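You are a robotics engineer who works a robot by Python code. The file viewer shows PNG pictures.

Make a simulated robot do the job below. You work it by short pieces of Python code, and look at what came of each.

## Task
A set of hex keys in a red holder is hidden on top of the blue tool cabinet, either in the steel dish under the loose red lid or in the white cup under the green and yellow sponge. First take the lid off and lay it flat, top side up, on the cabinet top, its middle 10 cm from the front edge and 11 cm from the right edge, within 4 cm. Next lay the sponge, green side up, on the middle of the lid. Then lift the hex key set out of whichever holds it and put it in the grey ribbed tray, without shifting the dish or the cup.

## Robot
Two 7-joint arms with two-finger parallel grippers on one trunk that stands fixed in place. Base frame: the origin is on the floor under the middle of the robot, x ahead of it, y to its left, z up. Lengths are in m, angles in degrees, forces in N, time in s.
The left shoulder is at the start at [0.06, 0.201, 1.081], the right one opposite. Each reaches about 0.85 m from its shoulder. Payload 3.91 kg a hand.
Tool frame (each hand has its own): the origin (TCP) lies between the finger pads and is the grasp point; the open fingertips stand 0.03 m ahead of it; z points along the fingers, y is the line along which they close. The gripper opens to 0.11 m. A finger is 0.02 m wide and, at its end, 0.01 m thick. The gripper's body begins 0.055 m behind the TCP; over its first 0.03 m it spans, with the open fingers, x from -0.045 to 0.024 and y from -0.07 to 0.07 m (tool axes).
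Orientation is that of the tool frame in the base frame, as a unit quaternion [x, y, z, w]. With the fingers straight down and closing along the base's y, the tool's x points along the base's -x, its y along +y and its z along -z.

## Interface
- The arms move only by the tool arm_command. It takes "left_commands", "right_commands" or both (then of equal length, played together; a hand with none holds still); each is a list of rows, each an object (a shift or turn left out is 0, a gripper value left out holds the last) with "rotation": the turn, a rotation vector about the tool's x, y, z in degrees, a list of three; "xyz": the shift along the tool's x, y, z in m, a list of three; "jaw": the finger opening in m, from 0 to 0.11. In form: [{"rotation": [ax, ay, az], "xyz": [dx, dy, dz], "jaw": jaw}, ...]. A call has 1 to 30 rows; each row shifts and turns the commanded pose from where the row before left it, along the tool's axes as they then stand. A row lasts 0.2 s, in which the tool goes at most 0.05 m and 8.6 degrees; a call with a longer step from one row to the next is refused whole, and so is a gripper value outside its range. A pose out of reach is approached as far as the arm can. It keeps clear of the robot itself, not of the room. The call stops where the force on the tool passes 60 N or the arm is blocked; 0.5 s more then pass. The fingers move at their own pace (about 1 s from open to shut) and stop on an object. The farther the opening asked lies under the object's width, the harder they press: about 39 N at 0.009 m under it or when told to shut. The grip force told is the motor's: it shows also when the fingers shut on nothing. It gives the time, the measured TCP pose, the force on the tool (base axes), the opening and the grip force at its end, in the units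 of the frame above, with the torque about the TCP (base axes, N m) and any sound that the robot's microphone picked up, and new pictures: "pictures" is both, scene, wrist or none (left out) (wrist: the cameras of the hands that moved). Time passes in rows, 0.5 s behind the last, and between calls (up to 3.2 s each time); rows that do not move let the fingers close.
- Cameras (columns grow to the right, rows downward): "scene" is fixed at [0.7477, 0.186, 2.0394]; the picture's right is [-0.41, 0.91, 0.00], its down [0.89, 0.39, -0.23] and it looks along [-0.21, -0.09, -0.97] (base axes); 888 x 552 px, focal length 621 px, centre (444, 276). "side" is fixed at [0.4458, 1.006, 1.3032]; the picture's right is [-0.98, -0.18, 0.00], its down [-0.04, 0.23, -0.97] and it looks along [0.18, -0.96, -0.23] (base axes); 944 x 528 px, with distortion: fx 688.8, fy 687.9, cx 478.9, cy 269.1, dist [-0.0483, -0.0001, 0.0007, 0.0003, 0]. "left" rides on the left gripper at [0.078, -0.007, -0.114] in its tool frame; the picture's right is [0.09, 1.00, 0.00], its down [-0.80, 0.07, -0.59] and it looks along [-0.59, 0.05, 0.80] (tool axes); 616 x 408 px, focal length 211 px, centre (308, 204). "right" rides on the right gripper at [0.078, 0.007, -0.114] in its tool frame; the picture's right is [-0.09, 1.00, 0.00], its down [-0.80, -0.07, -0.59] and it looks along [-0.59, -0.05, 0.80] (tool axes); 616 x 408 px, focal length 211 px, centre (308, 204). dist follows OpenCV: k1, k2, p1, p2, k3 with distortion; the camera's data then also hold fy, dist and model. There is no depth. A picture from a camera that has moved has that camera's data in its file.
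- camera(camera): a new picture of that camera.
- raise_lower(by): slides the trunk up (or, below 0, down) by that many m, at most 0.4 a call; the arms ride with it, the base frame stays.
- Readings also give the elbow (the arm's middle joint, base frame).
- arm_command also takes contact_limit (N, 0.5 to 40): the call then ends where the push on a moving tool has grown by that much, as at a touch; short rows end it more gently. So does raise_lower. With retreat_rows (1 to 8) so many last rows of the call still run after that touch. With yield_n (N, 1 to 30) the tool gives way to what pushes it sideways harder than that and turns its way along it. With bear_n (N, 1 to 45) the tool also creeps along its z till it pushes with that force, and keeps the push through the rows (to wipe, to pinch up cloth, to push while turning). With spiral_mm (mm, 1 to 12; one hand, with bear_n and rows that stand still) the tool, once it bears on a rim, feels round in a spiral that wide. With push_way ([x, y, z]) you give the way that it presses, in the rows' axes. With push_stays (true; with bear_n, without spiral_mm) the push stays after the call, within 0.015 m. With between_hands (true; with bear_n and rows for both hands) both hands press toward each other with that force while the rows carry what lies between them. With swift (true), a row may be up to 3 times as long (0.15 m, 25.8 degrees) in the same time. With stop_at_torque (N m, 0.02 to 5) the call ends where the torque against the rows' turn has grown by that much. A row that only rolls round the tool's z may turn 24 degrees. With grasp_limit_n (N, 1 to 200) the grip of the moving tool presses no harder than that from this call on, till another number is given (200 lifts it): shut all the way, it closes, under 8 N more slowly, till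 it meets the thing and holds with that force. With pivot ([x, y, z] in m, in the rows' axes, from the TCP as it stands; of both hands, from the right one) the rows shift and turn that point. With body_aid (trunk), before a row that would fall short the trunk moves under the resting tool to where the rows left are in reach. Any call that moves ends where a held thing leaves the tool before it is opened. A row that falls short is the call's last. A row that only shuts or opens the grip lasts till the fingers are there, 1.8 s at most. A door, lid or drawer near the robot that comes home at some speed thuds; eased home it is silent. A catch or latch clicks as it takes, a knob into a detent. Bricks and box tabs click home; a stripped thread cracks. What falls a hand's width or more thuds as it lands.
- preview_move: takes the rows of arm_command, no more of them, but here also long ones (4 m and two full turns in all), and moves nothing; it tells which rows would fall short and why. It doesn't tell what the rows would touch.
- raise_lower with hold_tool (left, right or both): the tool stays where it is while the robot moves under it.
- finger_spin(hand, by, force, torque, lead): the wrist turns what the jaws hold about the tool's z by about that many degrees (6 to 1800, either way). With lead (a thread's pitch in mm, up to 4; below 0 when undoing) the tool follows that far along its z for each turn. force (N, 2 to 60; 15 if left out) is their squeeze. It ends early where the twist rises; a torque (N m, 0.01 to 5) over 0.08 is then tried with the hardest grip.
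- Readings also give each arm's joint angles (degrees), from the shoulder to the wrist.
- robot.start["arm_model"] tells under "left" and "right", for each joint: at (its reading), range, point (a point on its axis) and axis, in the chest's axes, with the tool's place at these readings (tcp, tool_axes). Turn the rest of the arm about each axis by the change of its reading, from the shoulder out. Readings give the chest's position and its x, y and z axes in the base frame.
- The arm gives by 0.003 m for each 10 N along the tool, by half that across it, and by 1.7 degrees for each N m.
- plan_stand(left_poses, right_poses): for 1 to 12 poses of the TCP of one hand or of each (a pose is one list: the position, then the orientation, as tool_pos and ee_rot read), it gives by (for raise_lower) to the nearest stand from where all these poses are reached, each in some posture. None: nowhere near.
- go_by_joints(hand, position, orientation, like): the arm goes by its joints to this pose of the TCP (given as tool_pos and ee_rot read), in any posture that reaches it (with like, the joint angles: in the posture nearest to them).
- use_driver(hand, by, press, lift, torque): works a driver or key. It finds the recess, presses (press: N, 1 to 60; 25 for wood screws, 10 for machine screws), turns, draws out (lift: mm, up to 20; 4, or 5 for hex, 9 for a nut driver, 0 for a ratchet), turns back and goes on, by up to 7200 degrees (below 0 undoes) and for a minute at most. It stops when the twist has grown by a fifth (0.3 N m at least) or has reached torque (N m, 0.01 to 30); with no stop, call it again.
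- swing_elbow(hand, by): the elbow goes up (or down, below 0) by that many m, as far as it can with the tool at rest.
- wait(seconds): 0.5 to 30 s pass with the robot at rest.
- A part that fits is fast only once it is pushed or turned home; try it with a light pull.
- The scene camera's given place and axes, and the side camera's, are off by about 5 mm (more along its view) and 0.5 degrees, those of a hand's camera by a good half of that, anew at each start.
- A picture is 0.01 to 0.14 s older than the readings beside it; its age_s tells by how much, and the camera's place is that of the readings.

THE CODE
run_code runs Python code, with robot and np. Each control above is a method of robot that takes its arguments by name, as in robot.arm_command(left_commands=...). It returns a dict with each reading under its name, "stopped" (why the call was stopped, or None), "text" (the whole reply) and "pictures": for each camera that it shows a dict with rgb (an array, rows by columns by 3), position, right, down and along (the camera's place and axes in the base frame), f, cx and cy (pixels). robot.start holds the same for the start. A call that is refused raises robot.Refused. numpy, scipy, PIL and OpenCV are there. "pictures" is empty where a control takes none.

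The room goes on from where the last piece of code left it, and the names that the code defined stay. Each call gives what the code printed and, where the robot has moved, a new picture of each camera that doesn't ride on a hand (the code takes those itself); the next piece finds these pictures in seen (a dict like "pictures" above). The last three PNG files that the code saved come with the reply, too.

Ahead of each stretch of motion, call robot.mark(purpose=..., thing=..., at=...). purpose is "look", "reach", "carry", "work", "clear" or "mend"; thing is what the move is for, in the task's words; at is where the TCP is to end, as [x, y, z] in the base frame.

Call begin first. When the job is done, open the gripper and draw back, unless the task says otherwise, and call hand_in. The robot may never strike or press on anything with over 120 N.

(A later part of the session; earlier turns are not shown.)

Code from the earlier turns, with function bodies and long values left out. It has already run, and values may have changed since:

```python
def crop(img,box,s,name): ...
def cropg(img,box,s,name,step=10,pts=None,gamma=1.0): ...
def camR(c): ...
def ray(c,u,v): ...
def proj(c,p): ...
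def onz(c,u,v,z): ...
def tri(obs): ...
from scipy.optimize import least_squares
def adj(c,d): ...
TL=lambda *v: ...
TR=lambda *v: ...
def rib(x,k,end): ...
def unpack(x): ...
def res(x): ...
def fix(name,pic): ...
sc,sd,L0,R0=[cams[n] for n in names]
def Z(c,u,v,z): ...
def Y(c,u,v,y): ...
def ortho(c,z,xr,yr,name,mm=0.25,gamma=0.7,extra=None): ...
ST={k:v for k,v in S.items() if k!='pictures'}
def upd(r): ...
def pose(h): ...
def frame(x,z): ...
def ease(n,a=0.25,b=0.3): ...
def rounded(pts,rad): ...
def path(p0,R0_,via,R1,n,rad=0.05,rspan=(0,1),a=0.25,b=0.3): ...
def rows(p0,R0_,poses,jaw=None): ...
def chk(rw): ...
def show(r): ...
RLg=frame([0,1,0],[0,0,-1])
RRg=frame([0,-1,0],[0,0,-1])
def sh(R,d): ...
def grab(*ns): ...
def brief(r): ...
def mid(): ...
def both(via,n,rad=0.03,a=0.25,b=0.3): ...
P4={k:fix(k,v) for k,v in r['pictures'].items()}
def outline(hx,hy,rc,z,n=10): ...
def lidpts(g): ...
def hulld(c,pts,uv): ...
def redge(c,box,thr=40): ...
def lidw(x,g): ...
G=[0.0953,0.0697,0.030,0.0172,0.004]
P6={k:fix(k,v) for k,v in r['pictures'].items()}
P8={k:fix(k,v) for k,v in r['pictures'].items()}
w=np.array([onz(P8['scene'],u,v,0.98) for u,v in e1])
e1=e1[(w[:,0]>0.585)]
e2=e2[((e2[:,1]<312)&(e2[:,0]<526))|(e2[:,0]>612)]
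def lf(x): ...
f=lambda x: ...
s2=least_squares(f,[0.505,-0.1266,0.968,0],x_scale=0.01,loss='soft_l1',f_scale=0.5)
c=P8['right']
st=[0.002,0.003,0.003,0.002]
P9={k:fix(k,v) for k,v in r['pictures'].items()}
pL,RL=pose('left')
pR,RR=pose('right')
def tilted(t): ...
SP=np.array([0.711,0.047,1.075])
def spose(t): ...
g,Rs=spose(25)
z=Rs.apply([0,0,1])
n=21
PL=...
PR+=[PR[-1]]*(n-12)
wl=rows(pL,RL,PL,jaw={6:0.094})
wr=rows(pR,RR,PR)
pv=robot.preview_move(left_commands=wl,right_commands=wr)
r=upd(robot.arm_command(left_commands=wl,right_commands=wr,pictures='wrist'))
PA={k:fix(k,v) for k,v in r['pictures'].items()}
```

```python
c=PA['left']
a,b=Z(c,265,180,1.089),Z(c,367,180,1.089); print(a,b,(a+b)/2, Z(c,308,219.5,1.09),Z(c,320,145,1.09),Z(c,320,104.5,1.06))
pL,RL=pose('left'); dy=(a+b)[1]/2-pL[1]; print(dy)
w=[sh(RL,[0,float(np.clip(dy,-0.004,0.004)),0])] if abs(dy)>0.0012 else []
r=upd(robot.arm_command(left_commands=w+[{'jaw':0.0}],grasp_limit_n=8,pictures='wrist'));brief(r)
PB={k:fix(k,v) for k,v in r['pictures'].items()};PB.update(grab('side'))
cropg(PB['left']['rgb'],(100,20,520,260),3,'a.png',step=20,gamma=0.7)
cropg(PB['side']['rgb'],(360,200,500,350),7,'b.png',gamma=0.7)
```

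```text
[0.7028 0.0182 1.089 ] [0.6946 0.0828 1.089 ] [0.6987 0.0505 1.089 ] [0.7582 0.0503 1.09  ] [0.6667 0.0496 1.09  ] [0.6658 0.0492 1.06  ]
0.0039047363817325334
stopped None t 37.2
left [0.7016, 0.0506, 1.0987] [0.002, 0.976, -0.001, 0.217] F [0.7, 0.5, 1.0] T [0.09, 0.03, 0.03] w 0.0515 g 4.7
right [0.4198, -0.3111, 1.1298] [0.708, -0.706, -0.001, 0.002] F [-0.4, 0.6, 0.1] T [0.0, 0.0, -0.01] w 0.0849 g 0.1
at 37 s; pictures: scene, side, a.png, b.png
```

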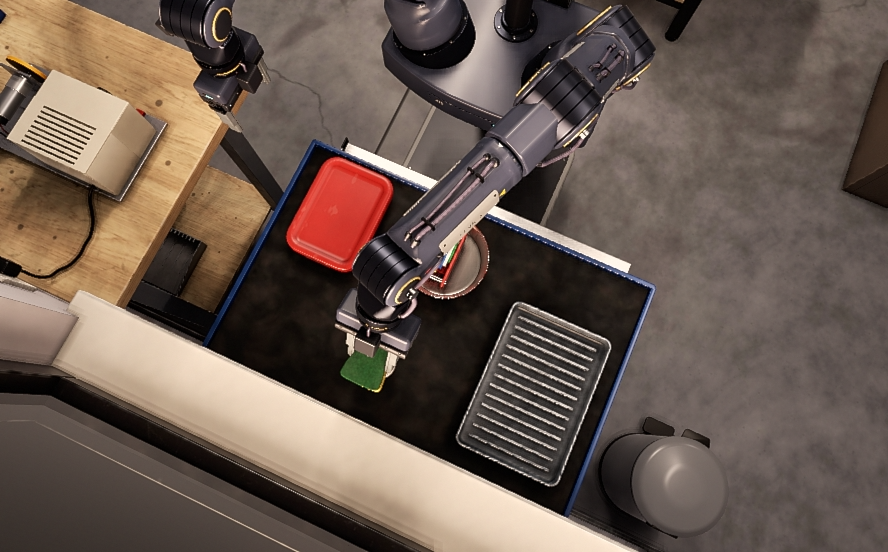

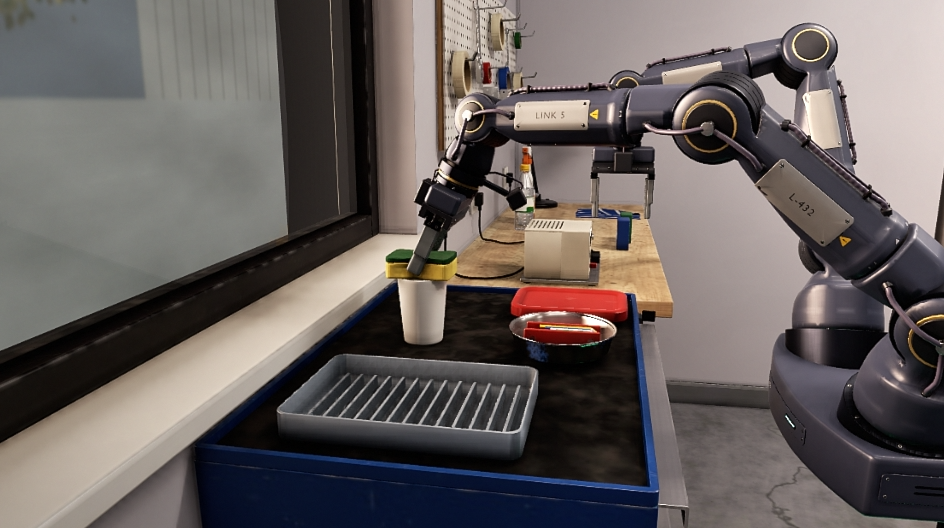

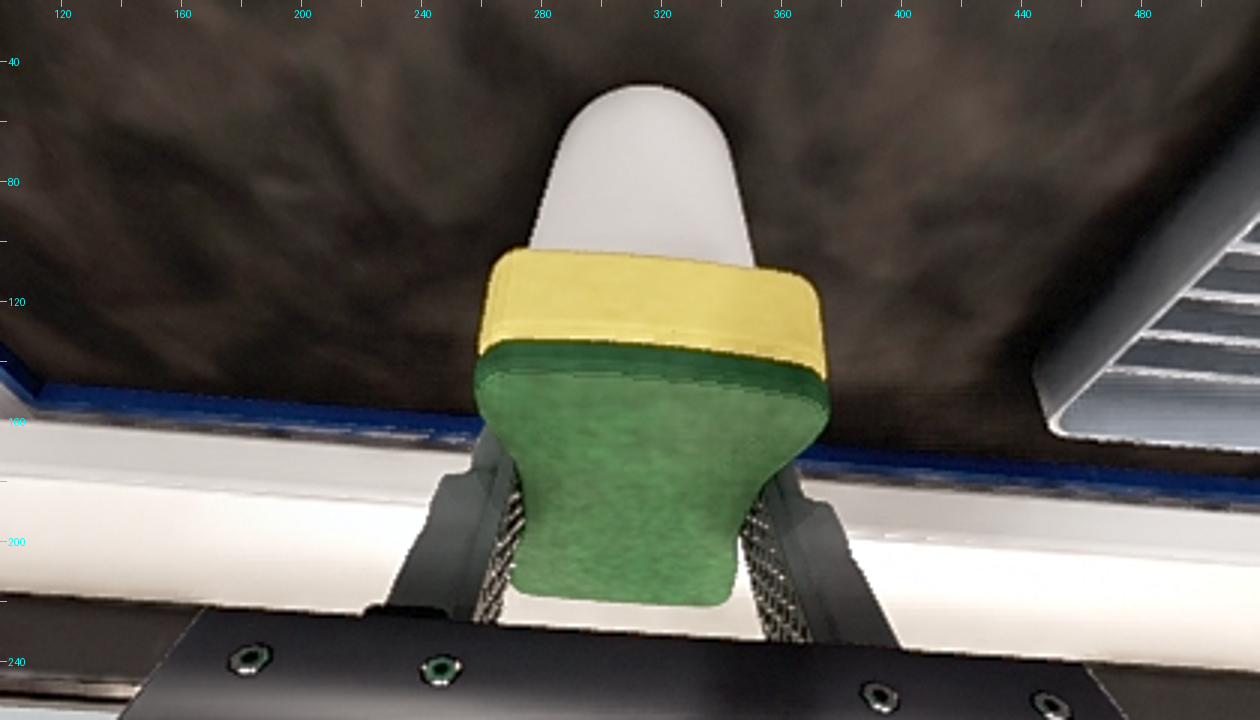

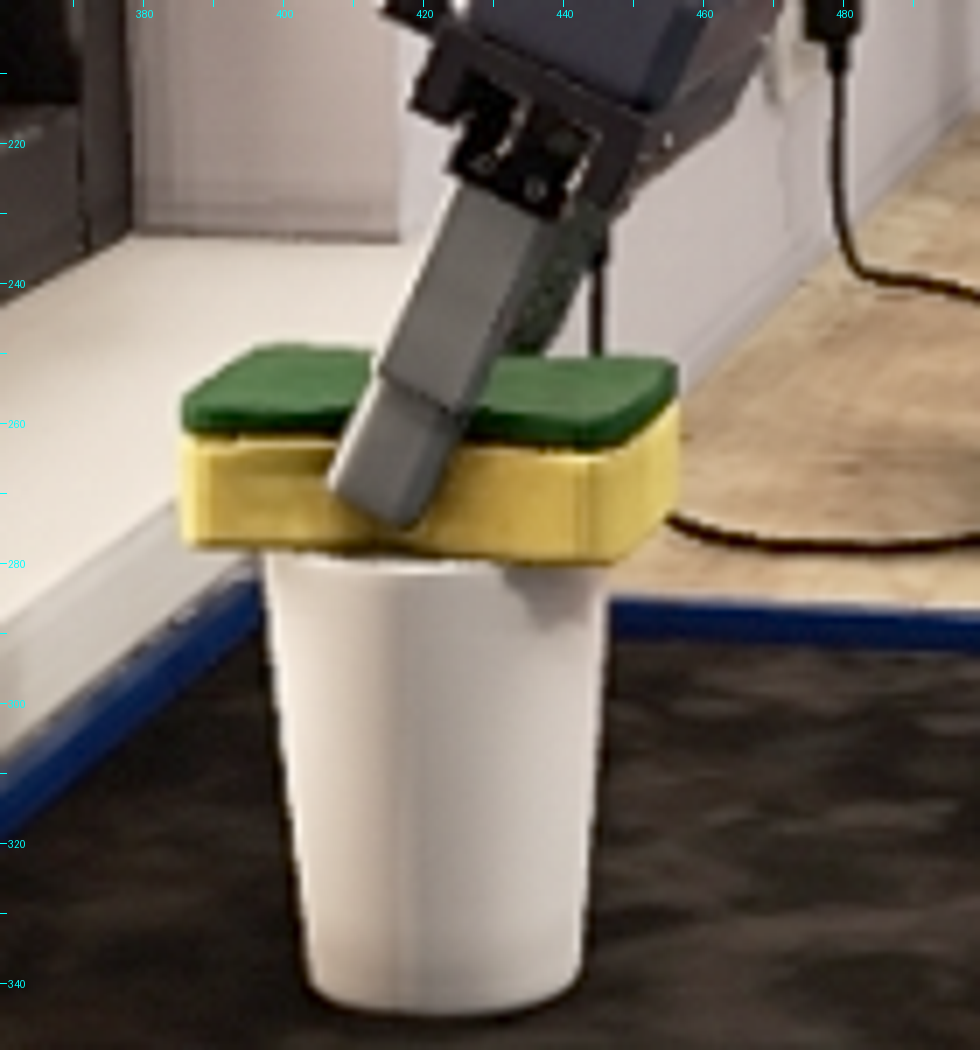

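```python
print('lid floor',tri([(PA['scene'],*proj(PA['scene'],np.array([0.503,-0.1405,0.985]))),(P9['side'],570.5,298.3)]))
pL,RL=pose('left')
tS=np.array([0.5025-0.0104,-0.126,1.0222])
PL=path(pL,RL,[pL+[-0.004,0,0.04],tS+[0.004,0.004,0.075],tS],RL,19,rad=[0.025,0.05],a=0.25,b=0.4)
wl=rows(pL,RL,PL); print(chk(wl))
pv=robot.preview_move(left_commands=wl); print(pv['text']); assert pv['text'].startswith('every')
robot.mark(purpose='carry',thing='green and yellow sponge',at=[float(v) for v in tS])
r=upd(robot.arm_command(left_commands=wl,pictures='wrist'));brief(r)
PC={k:fix(k,v) for k,v in r['pictures'].items()};PC.update(grab('side','scene'))
cropg(PC['left']['rgb'],(100,0,520,260),3,'a.png',step=20,gamma=0.7)
cropg(PC['side']['rgb'],(480,240,650,360),8,'b.png',gamma=0.7)
ortho(PC['scene'],1.001,(0.40,0.80),(-0.02,0.18),'c.png',mm=0.3)
```

```text
lid floor (array([ 0.5019, -0.1417,  0.9814]), [array([ 0. , -0.1]), array([-0.1,  0. ])])
(np.float64(0.0247), np.float64(0.0), 19)
every row is in reach
stopped None t 41.4
left [0.4944, -0.1262, 1.0219] [-0.002, 0.977, -0.001, 0.214] F [0.1, -0.5, 1.9] T [0.02, 0.0, 0.01] w 0.0467 g 6.0
right [0.4197, -0.3114, 1.1298] [0.708, -0.706, -0.001, 0.002] F [0.9, 0.0, -1.0] T [-0.02, -0.04, 0.01] w 0.0849 g 0.1
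at 41 s; pictures: scene, side, a.png, b.png, c.png
```

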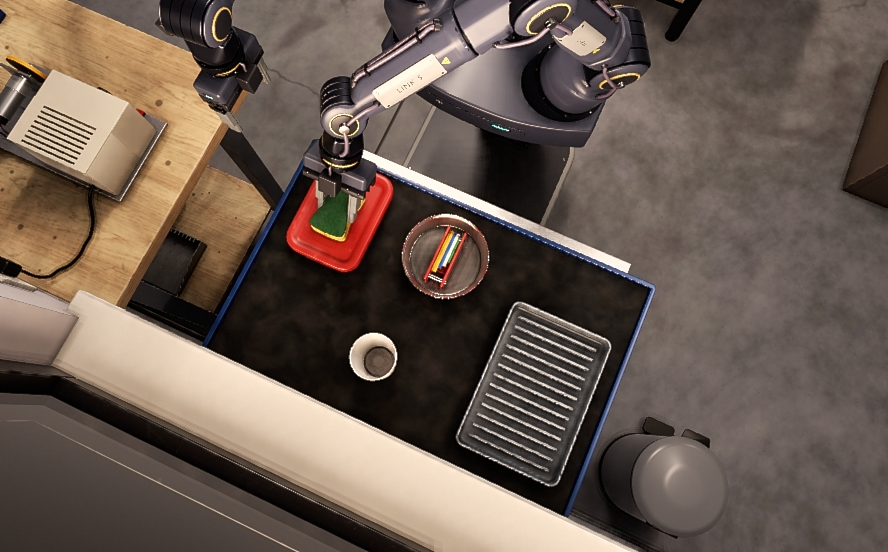

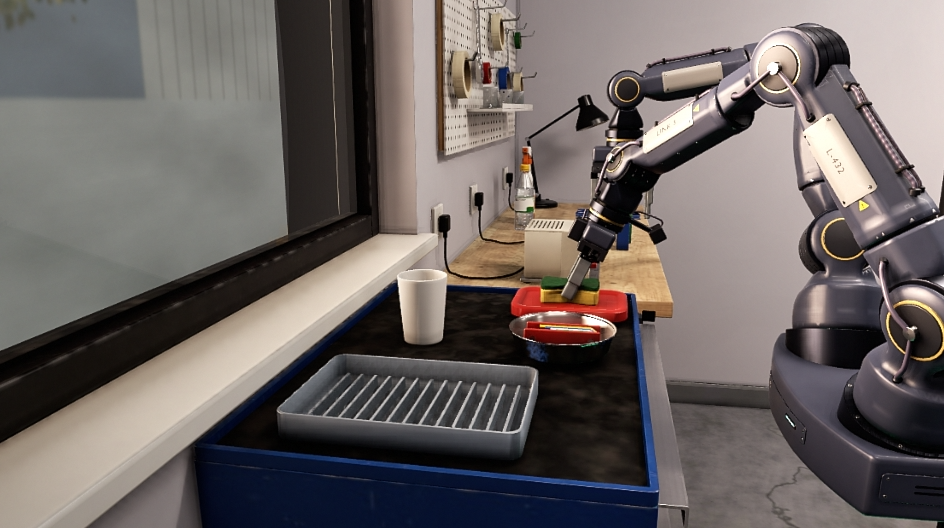

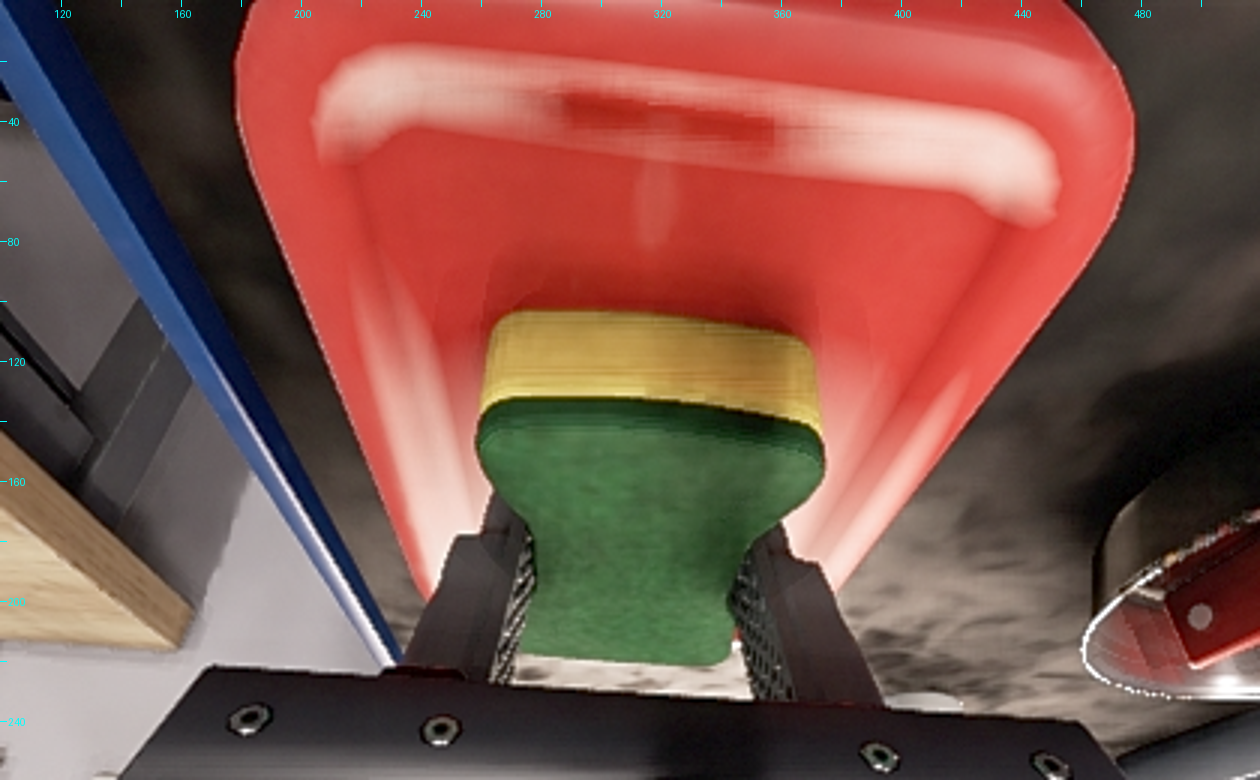

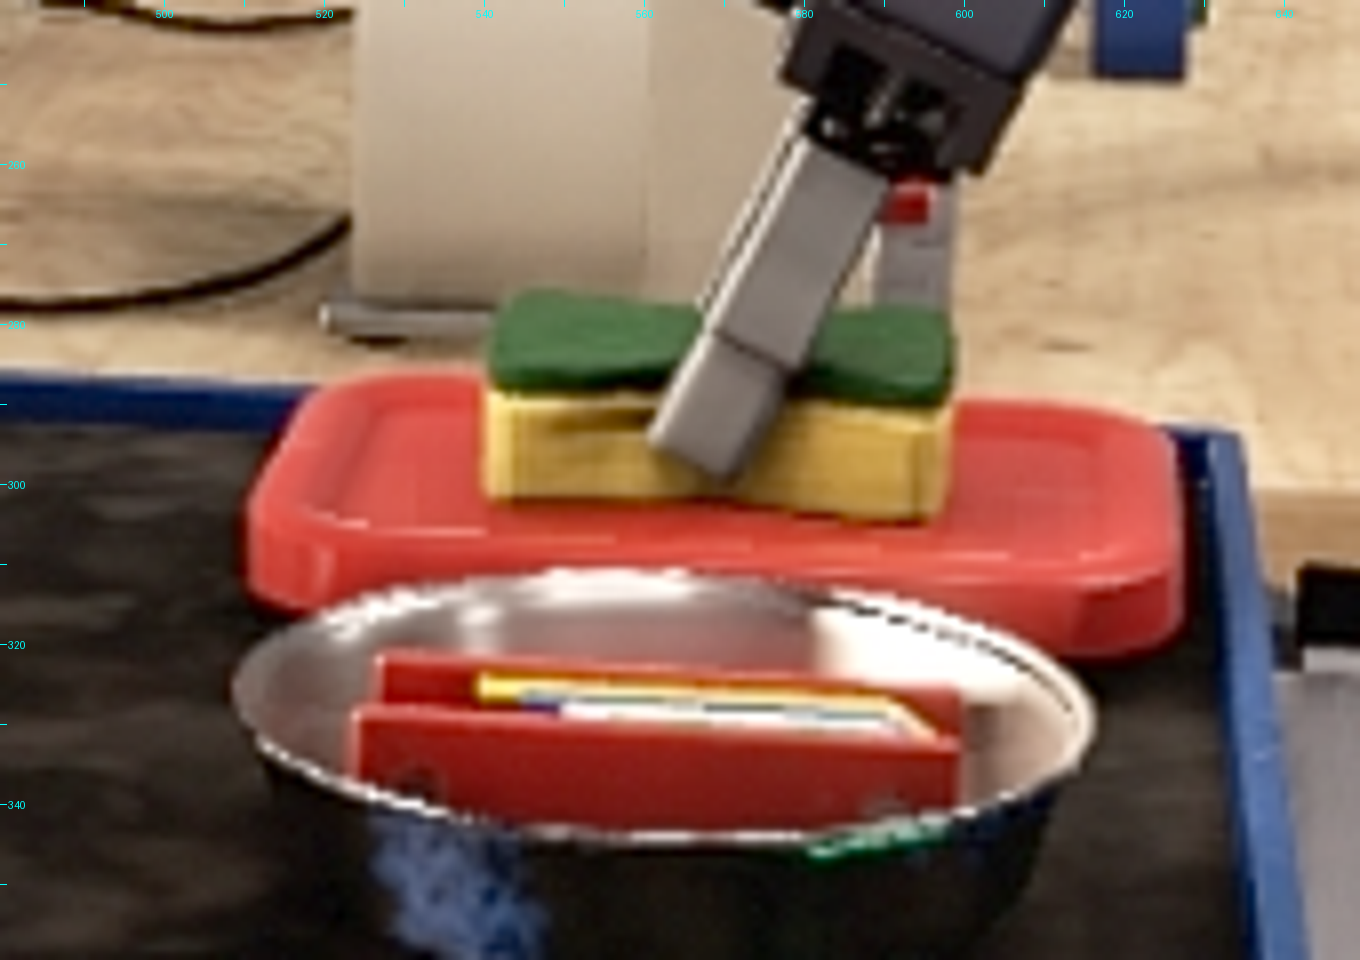

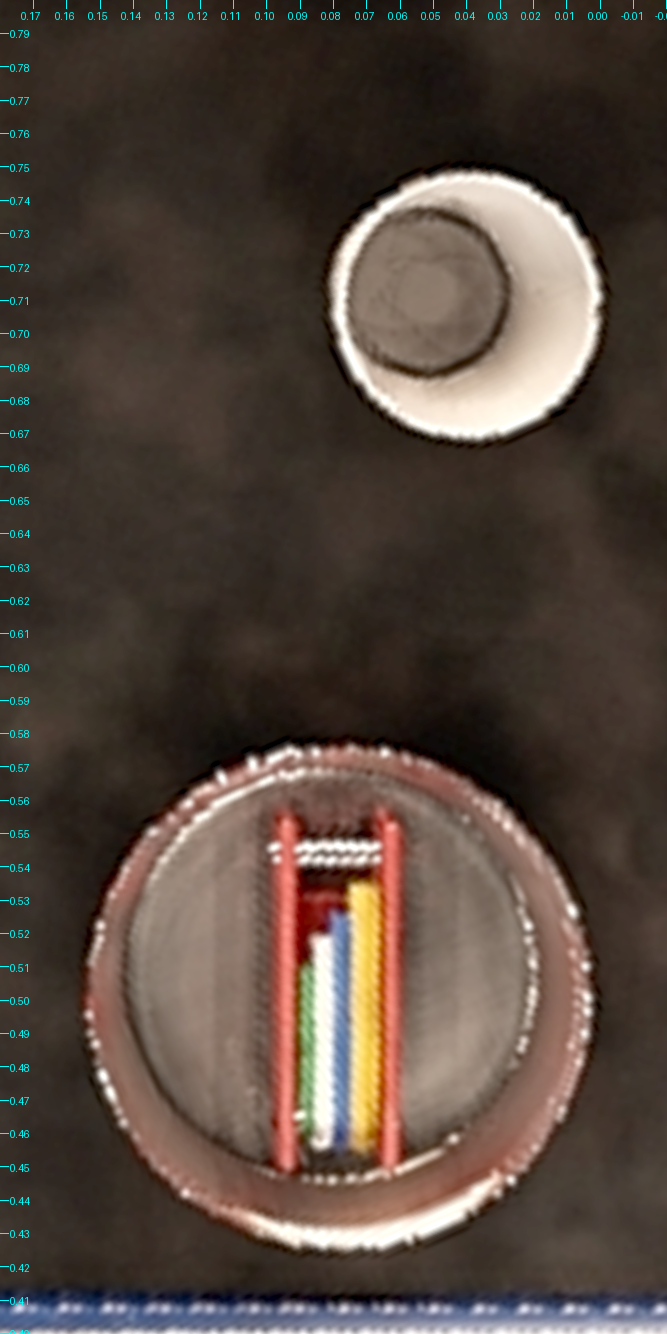

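```python
pL,RL=pose('left')
robot.mark(purpose='clear',thing='green and yellow sponge',at=[float(v) for v in pL])
r=upd(robot.arm_command(left_commands=[{'jaw':0.086}],grasp_limit_n=30));brief(r)
assert ST['left_gripper_width']>0.08
pL,RL=pose('left'); Rv=tilted(0)
gH=np.array([0.497,0.080,1.004]); n=18
PL=path(pL,RL,[pL+[-0.008,0,0.075],gH+[0,0,0.095],gH],Rv,n,rad=[0.04,0.05],rspan=(0.2,0.72),a=0.25,b=0.4)
wl=rows(pL,RL,PL,jaw={6:0.068}); print(chk(wl))
for p,Q in PL: print(np.round(p,3),round(np.degrees((Q.inv()*Rv).magnitude()),1))
pv=robot.preview_move(left_commands=wl+[sh(Rv,[0,0,0.08]),sh(Rv,[0.145,0.227,0]),sh(Rv,[0,0,-0.068])]); print(pv['text']); assert pv['text'].startswith('every')
robot.mark(purpose='reach',thing='hex key set',at=[float(v) for v in gH])
r=upd(robot.arm_command(left_commands=wl,pictures='wrist'));brief(r)
PD={k:fix(k,v) for k,v in r['pictures'].items()};PD.update(grab('side','scene'))
cropg(PD['left']['rgb'],(100,0,520,260),3,'a.png',step=20,gamma=0.7)
cropg(PD['side']['rgb'],(480,240,650,380),7,'b.png',gamma=0.7)
ortho(PD['left'],1.0,(0.40,0.60),(-0.02,0.18),'c.png')
```

```text
stopped None t 42.4
left [0.4927, -0.1272, 1.0207] [-0.001, 0.976, 0.001, 0.218] F [-0.3, 0.1, 0.1] T [0.0, -0.02, 0.01] w 0.0856 g 0.1
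right [0.4198, -0.3114, 1.1297] [0.708, -0.706, -0.001, 0.002] F [0.3, 0.4, -0.8] T [0.01, -0.01, 0.01] w 0.0849 g 0.0
(np.float64(0.025), np.float64(3.24), 18)
[ 0.492 -0.127  1.025] 25.2
[ 0.491 -0.127  1.037] 25.2
[ 0.489 -0.127  1.056] 25.2
[ 0.487 -0.122  1.079] 25.2
[ 0.486 -0.103  1.094] 23.8
[ 0.488 -0.078  1.096] 20.7
[ 0.489 -0.054  1.097] 17.4
[ 0.491 -0.029  1.097] 14.2
[ 0.492 -0.004  1.098] 11.0
[0.494 0.021 1.098] 7.7
[0.495 0.046 1.097] 4.5
[0.496 0.068 1.086] 1.4
[0.497 0.078 1.066] 0.0
[0.497 0.08  1.045] 0.0
[0.497 0.08  1.028] 0.0
[0.497 0.08  1.015] 0.0
[0.497 0.08  1.007] 0.0
[0.497 0.08  1.004] 0.0
every row is in reach
stopped None t 46.3
left [0.497, 0.08, 1.0041] [0.002, 1.0, -0.003, -0.001] F [0.2, -0.6, 1.0] T [0.05, 0.01, 0.0] w 0.0678 g 0.1
right [0.4197, -0.311, 1.1299] [0.708, -0.706, -0.001, 0.002] F [0.4, 0.5, -0.4] T [0.0, -0.01, 0.01] w 0.0849 g 0.1
at 46 s; pictures: scene, side, a.png, b.png, c.png
```

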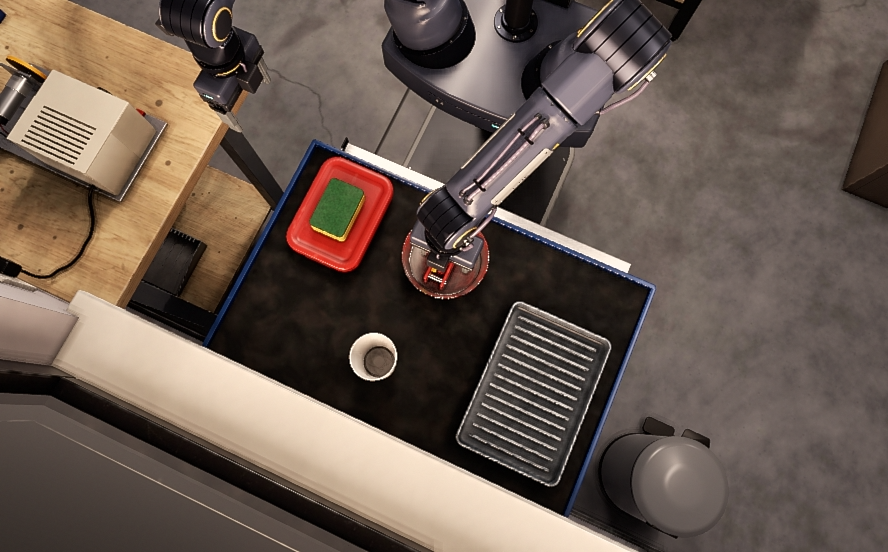

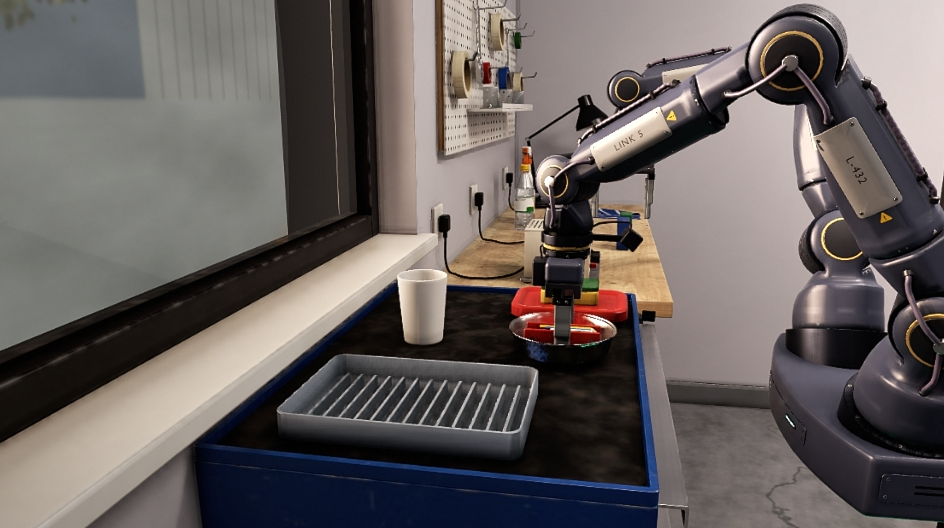

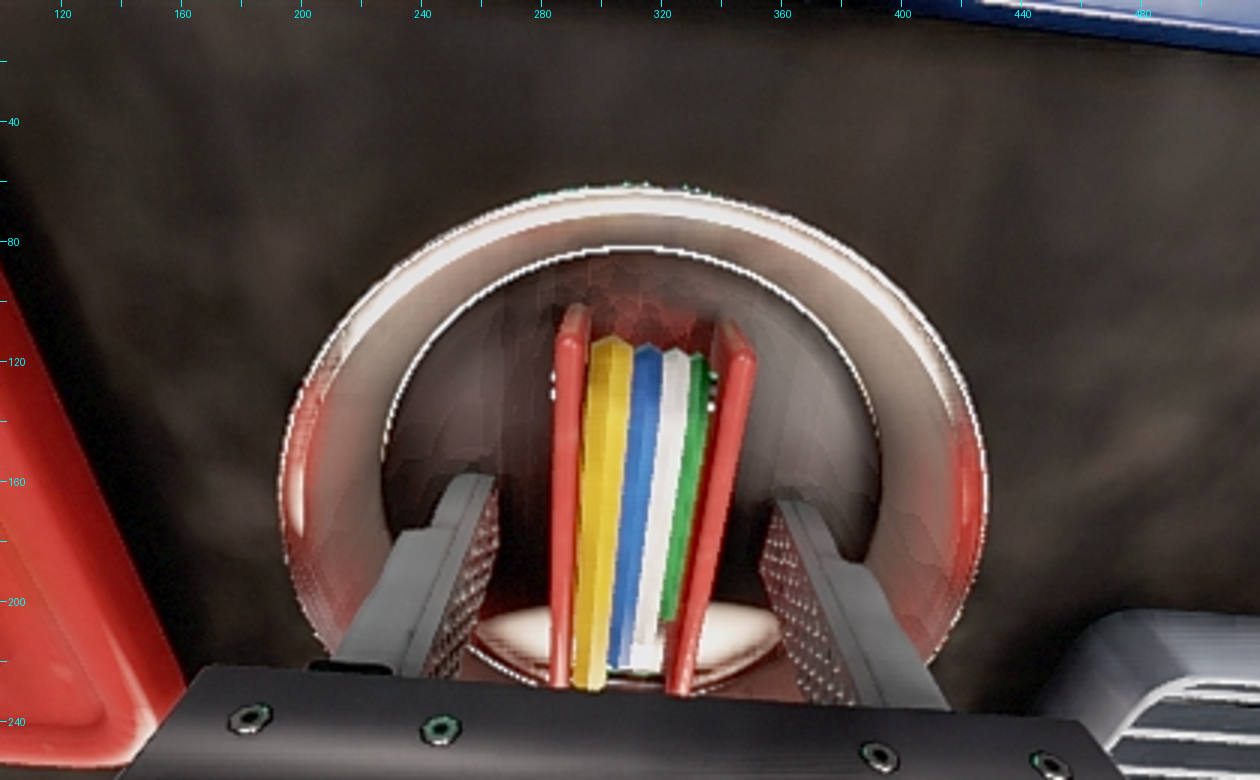

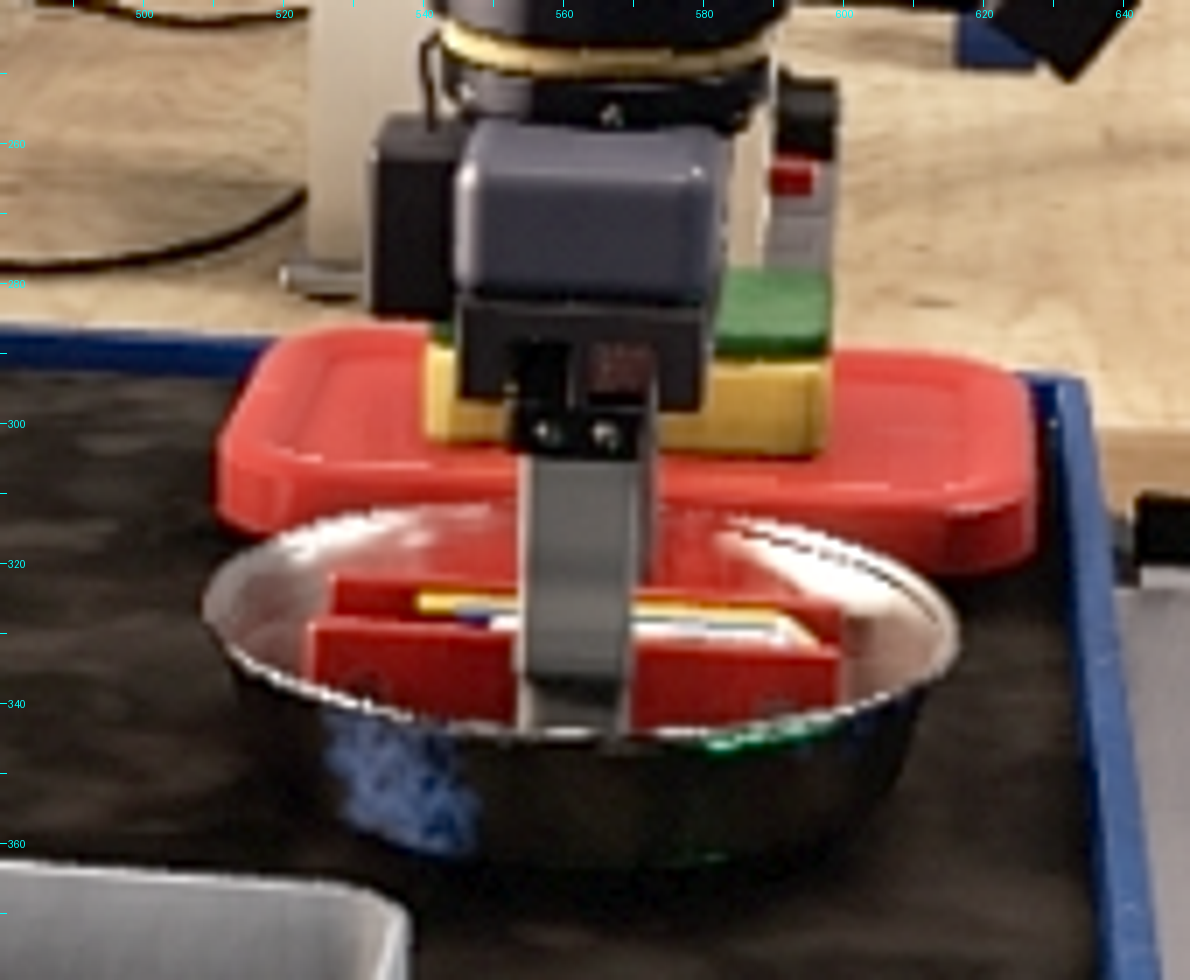

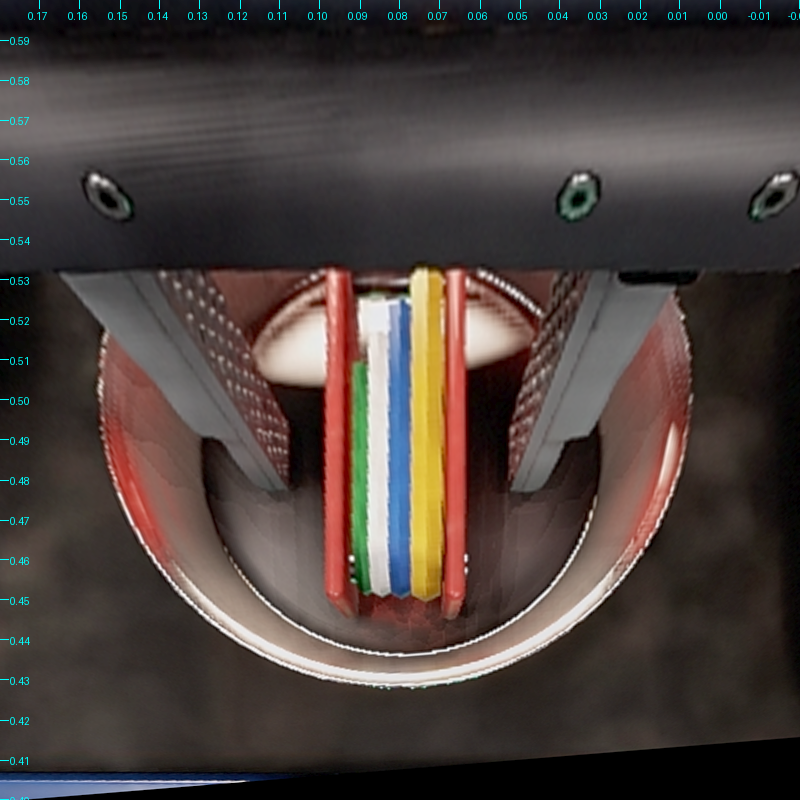

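```python
r=upd(robot.arm_command(left_commands=[{'jaw':0.0}],grasp_limit_n=30,pictures='wrist'));brief(r)
PE={k:fix(k,v) for k,v in r['pictures'].items()}
cropg(PE['left']['rgb'],(160,40,460,260),4,'a.png',step=20,gamma=0.7)
```

```text
stopped None t 48.0
left [0.4968, 0.0797, 1.0041] [0.001, 1.0, -0.001, 0.0] F [0.4, -1.4, -0.1] T [0.01, -0.05, 0.01] w 0.036 g 26.8
right [0.4198, -0.3109, 1.1298] [0.708, -0.706, -0.001, 0.002] F [0.0, 0.8, 0.6] T [0.03, -0.02, -0.01] w 0.0849 g 0.1
at 48 s; pictures: scene, side, a.png
```

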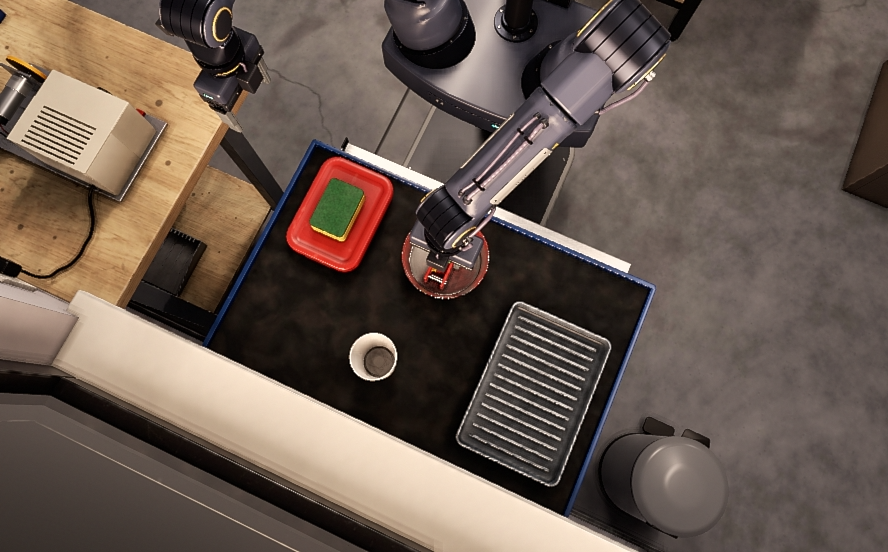

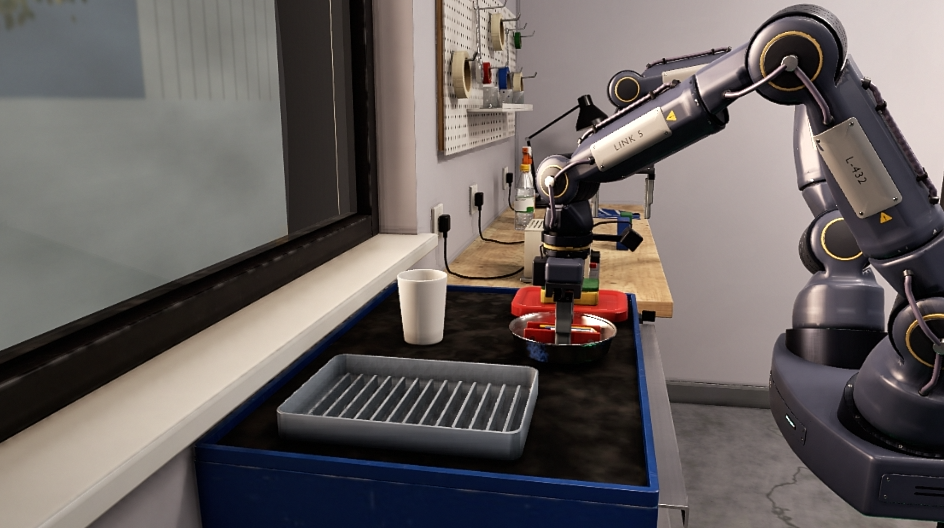

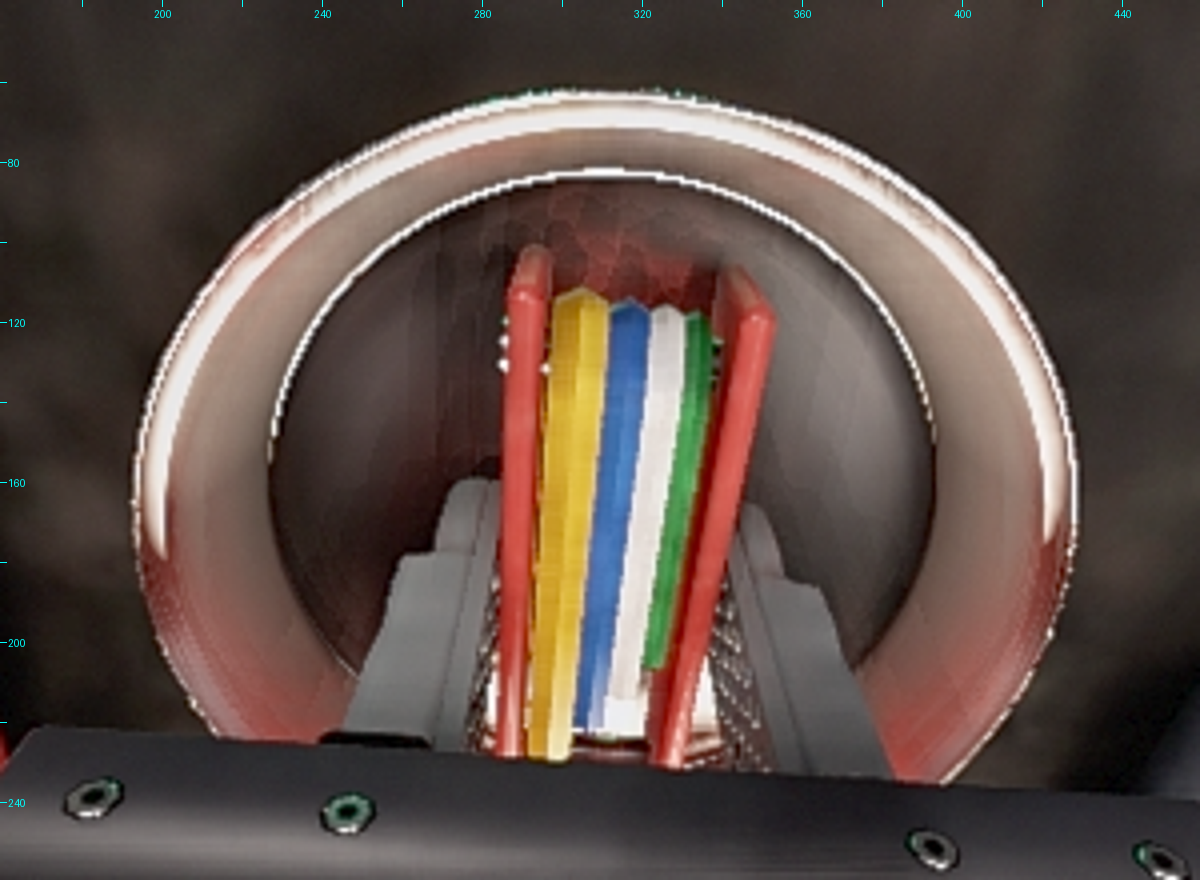

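```python
pL,RL=pose('left')
tT=np.array([0.642,0.3075,1.024])
PL=path(pL,RL,[pL+[0,0,0.09],tT+[0,0,0.065],tT],Rv,20,rad=[0.04,0.04],a=0.3,b=0.35)
wl=rows(pL,RL,PL); print(chk(wl))
pv=robot.preview_move(left_commands=wl); print(pv['text']); assert pv['text'].startswith('every')
robot.mark(purpose='carry',thing='hex key set',at=[0.642,0.3075,1.015])
r=upd(robot.arm_command(left_commands=wl,pictures='wrist'));brief(r)
PF={k:fix(k,v) for k,v in r['pictures'].items()};PF.update(grab('side'))
cropg(PF['left']['rgb'],(160,20,460,260),4,'a.png',step=20,gamma=0.7)
cropg(PF['side']['rgb'],(300,300,520,440),6,'b.png',gamma=0.7)
```

```text
(np.float64(0.0258), np.float64(0.01), 20)
every row is in reach
stopped None t 52.7
left [0.6429, 0.3079, 1.0242] [0.002, 1.0, -0.001, -0.001] F [0.0, -0.2, -2.0] T [0.01, 0.03, 0.01] w 0.0359 g 26.7
right [0.4193, -0.3097, 1.1294] [0.708, -0.706, -0.001, 0.002] F [-0.1, 0.1, -0.3] T [0.04, 0.01, 0.0] w 0.0849 g 0.0
at 53 s; pictures: scene, side, a.png, b.png
```

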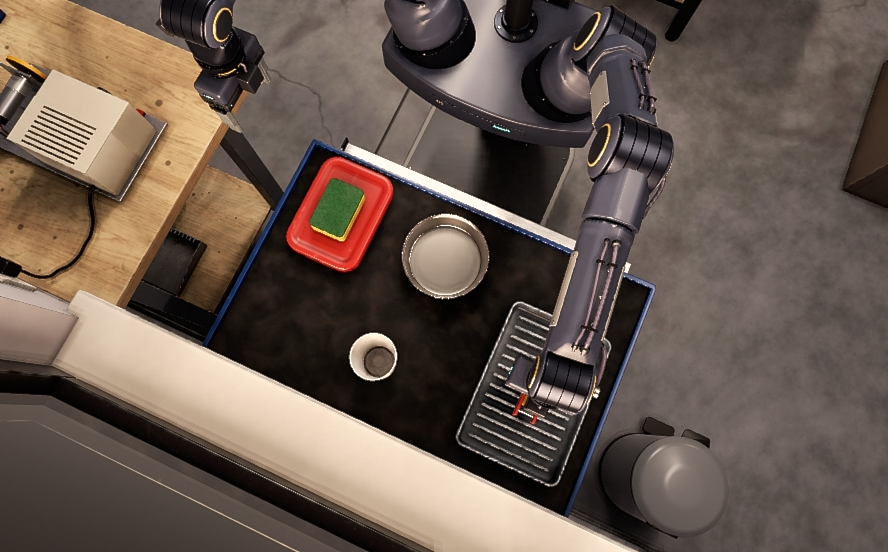

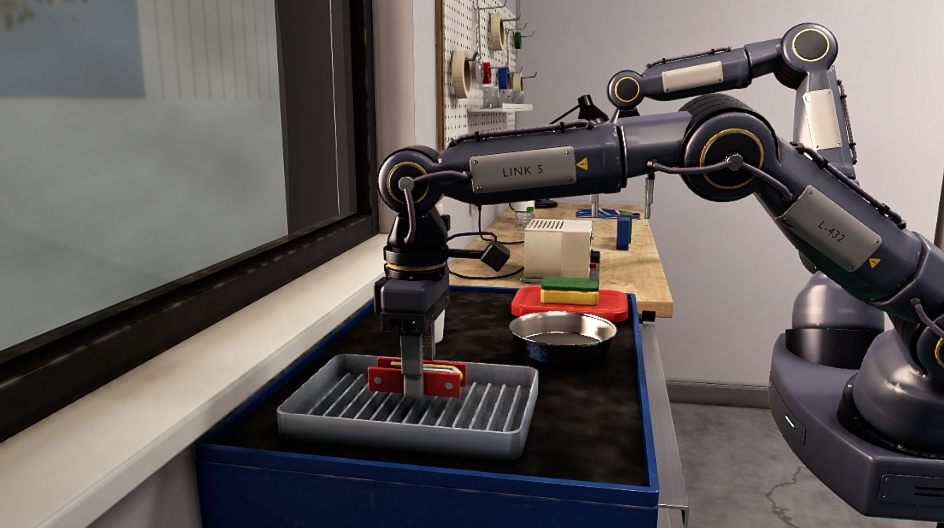

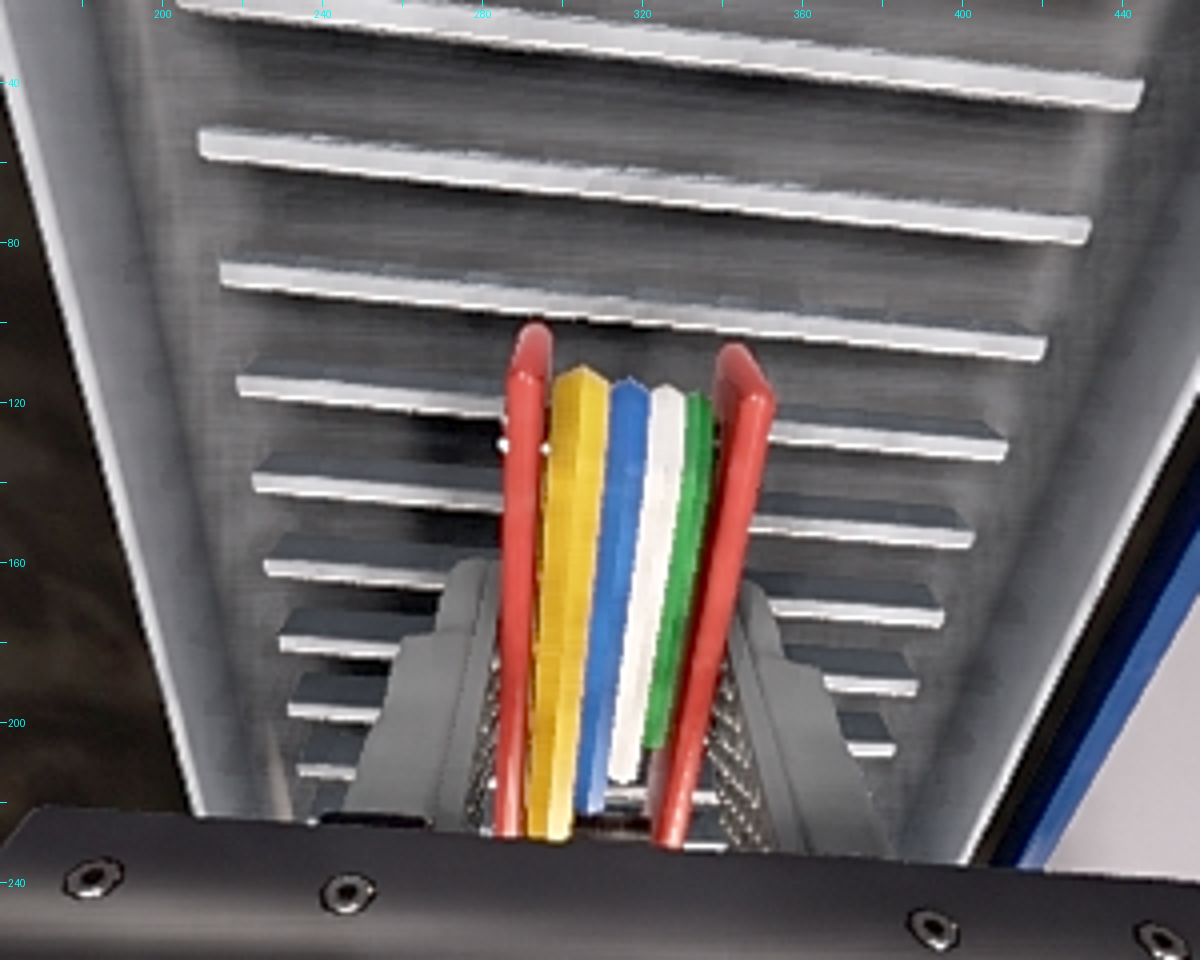

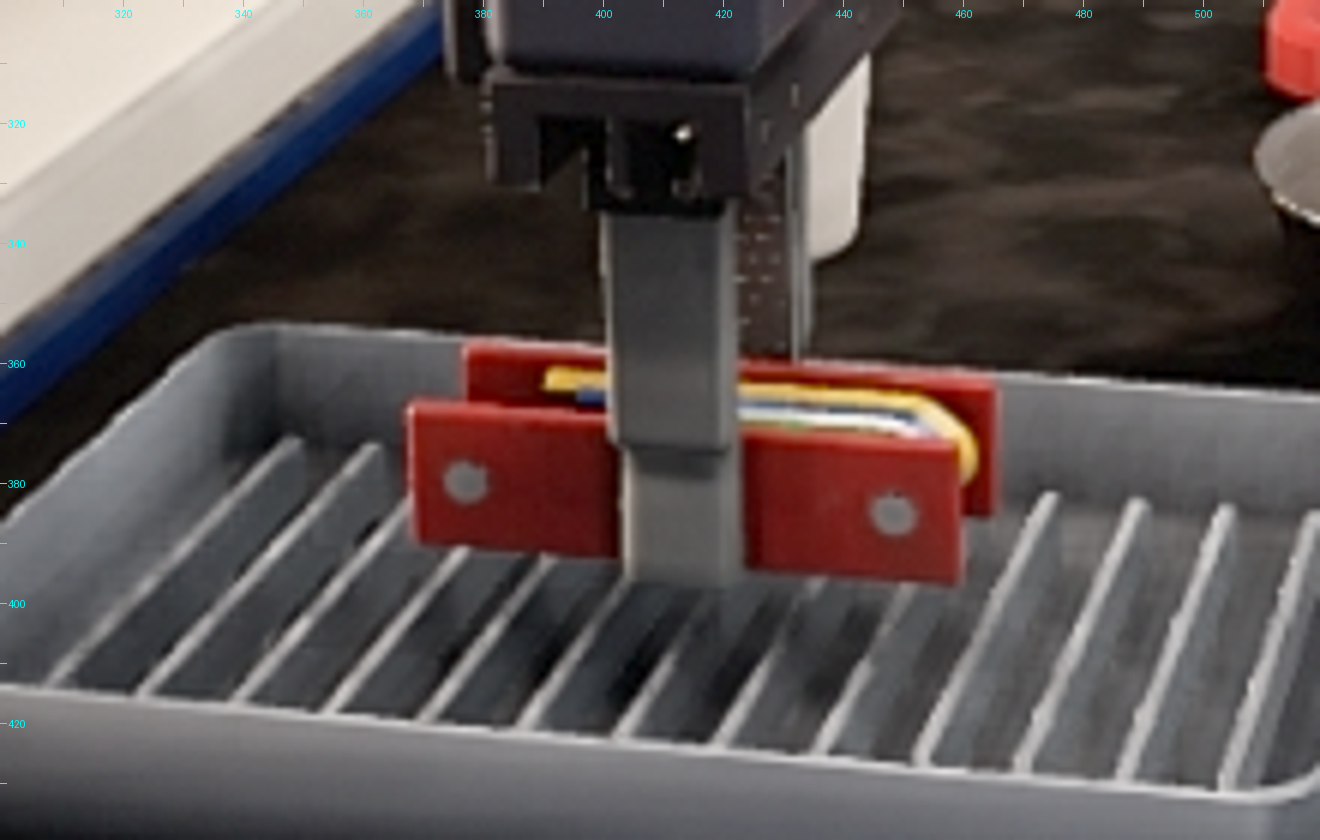

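```python
c=PF['side']; print(Y(c,370,390.3,0.326),Y(c,458,396.7,0.326),'tip',Y(c,413,397,0.336))
w=[sh(Rv,[0,0,-d]) for d in (0.004,0.004,0.004,0.003,0.002,0.0015,0.0015,0.0015,0.0015)]
r=upd(robot.arm_command(left_commands=w,contact_limit=2.5,pictures='wrist'));brief(r)
PG={k:fix(k,v) for k,v in r['pictures'].items()};PG.update(grab('side'))
cropg(PG['side']['rgb'],(300,300,520,440),6,'b.png',gamma=0.7)
```

```text
[0.696  0.326  0.9937] [0.596  0.326  0.9943] tip [0.6436 0.336  0.9944]
stopped stopped in row 7 (left hand): the force on the tool changed by as much as was asked; the commanded pose now lies on the row's line, as far along as the tool got t 54.5
left [0.644, 0.3093, 1.0076] [0.002, 1.0, -0.001, -0.001] F [-0.5, -0.6, 0.6] T [-0.01, -0.05, -0.01] w 0.0359 g 27.5
right [0.4193, -0.3098, 1.1293] [0.708, -0.706, -0.001, 0.002] F [0.1, 0.8, -0.5] T [-0.01, 0.02, 0.01] w 0.0849 g 0.0
at 55 s; pictures: scene, side, b.png
```

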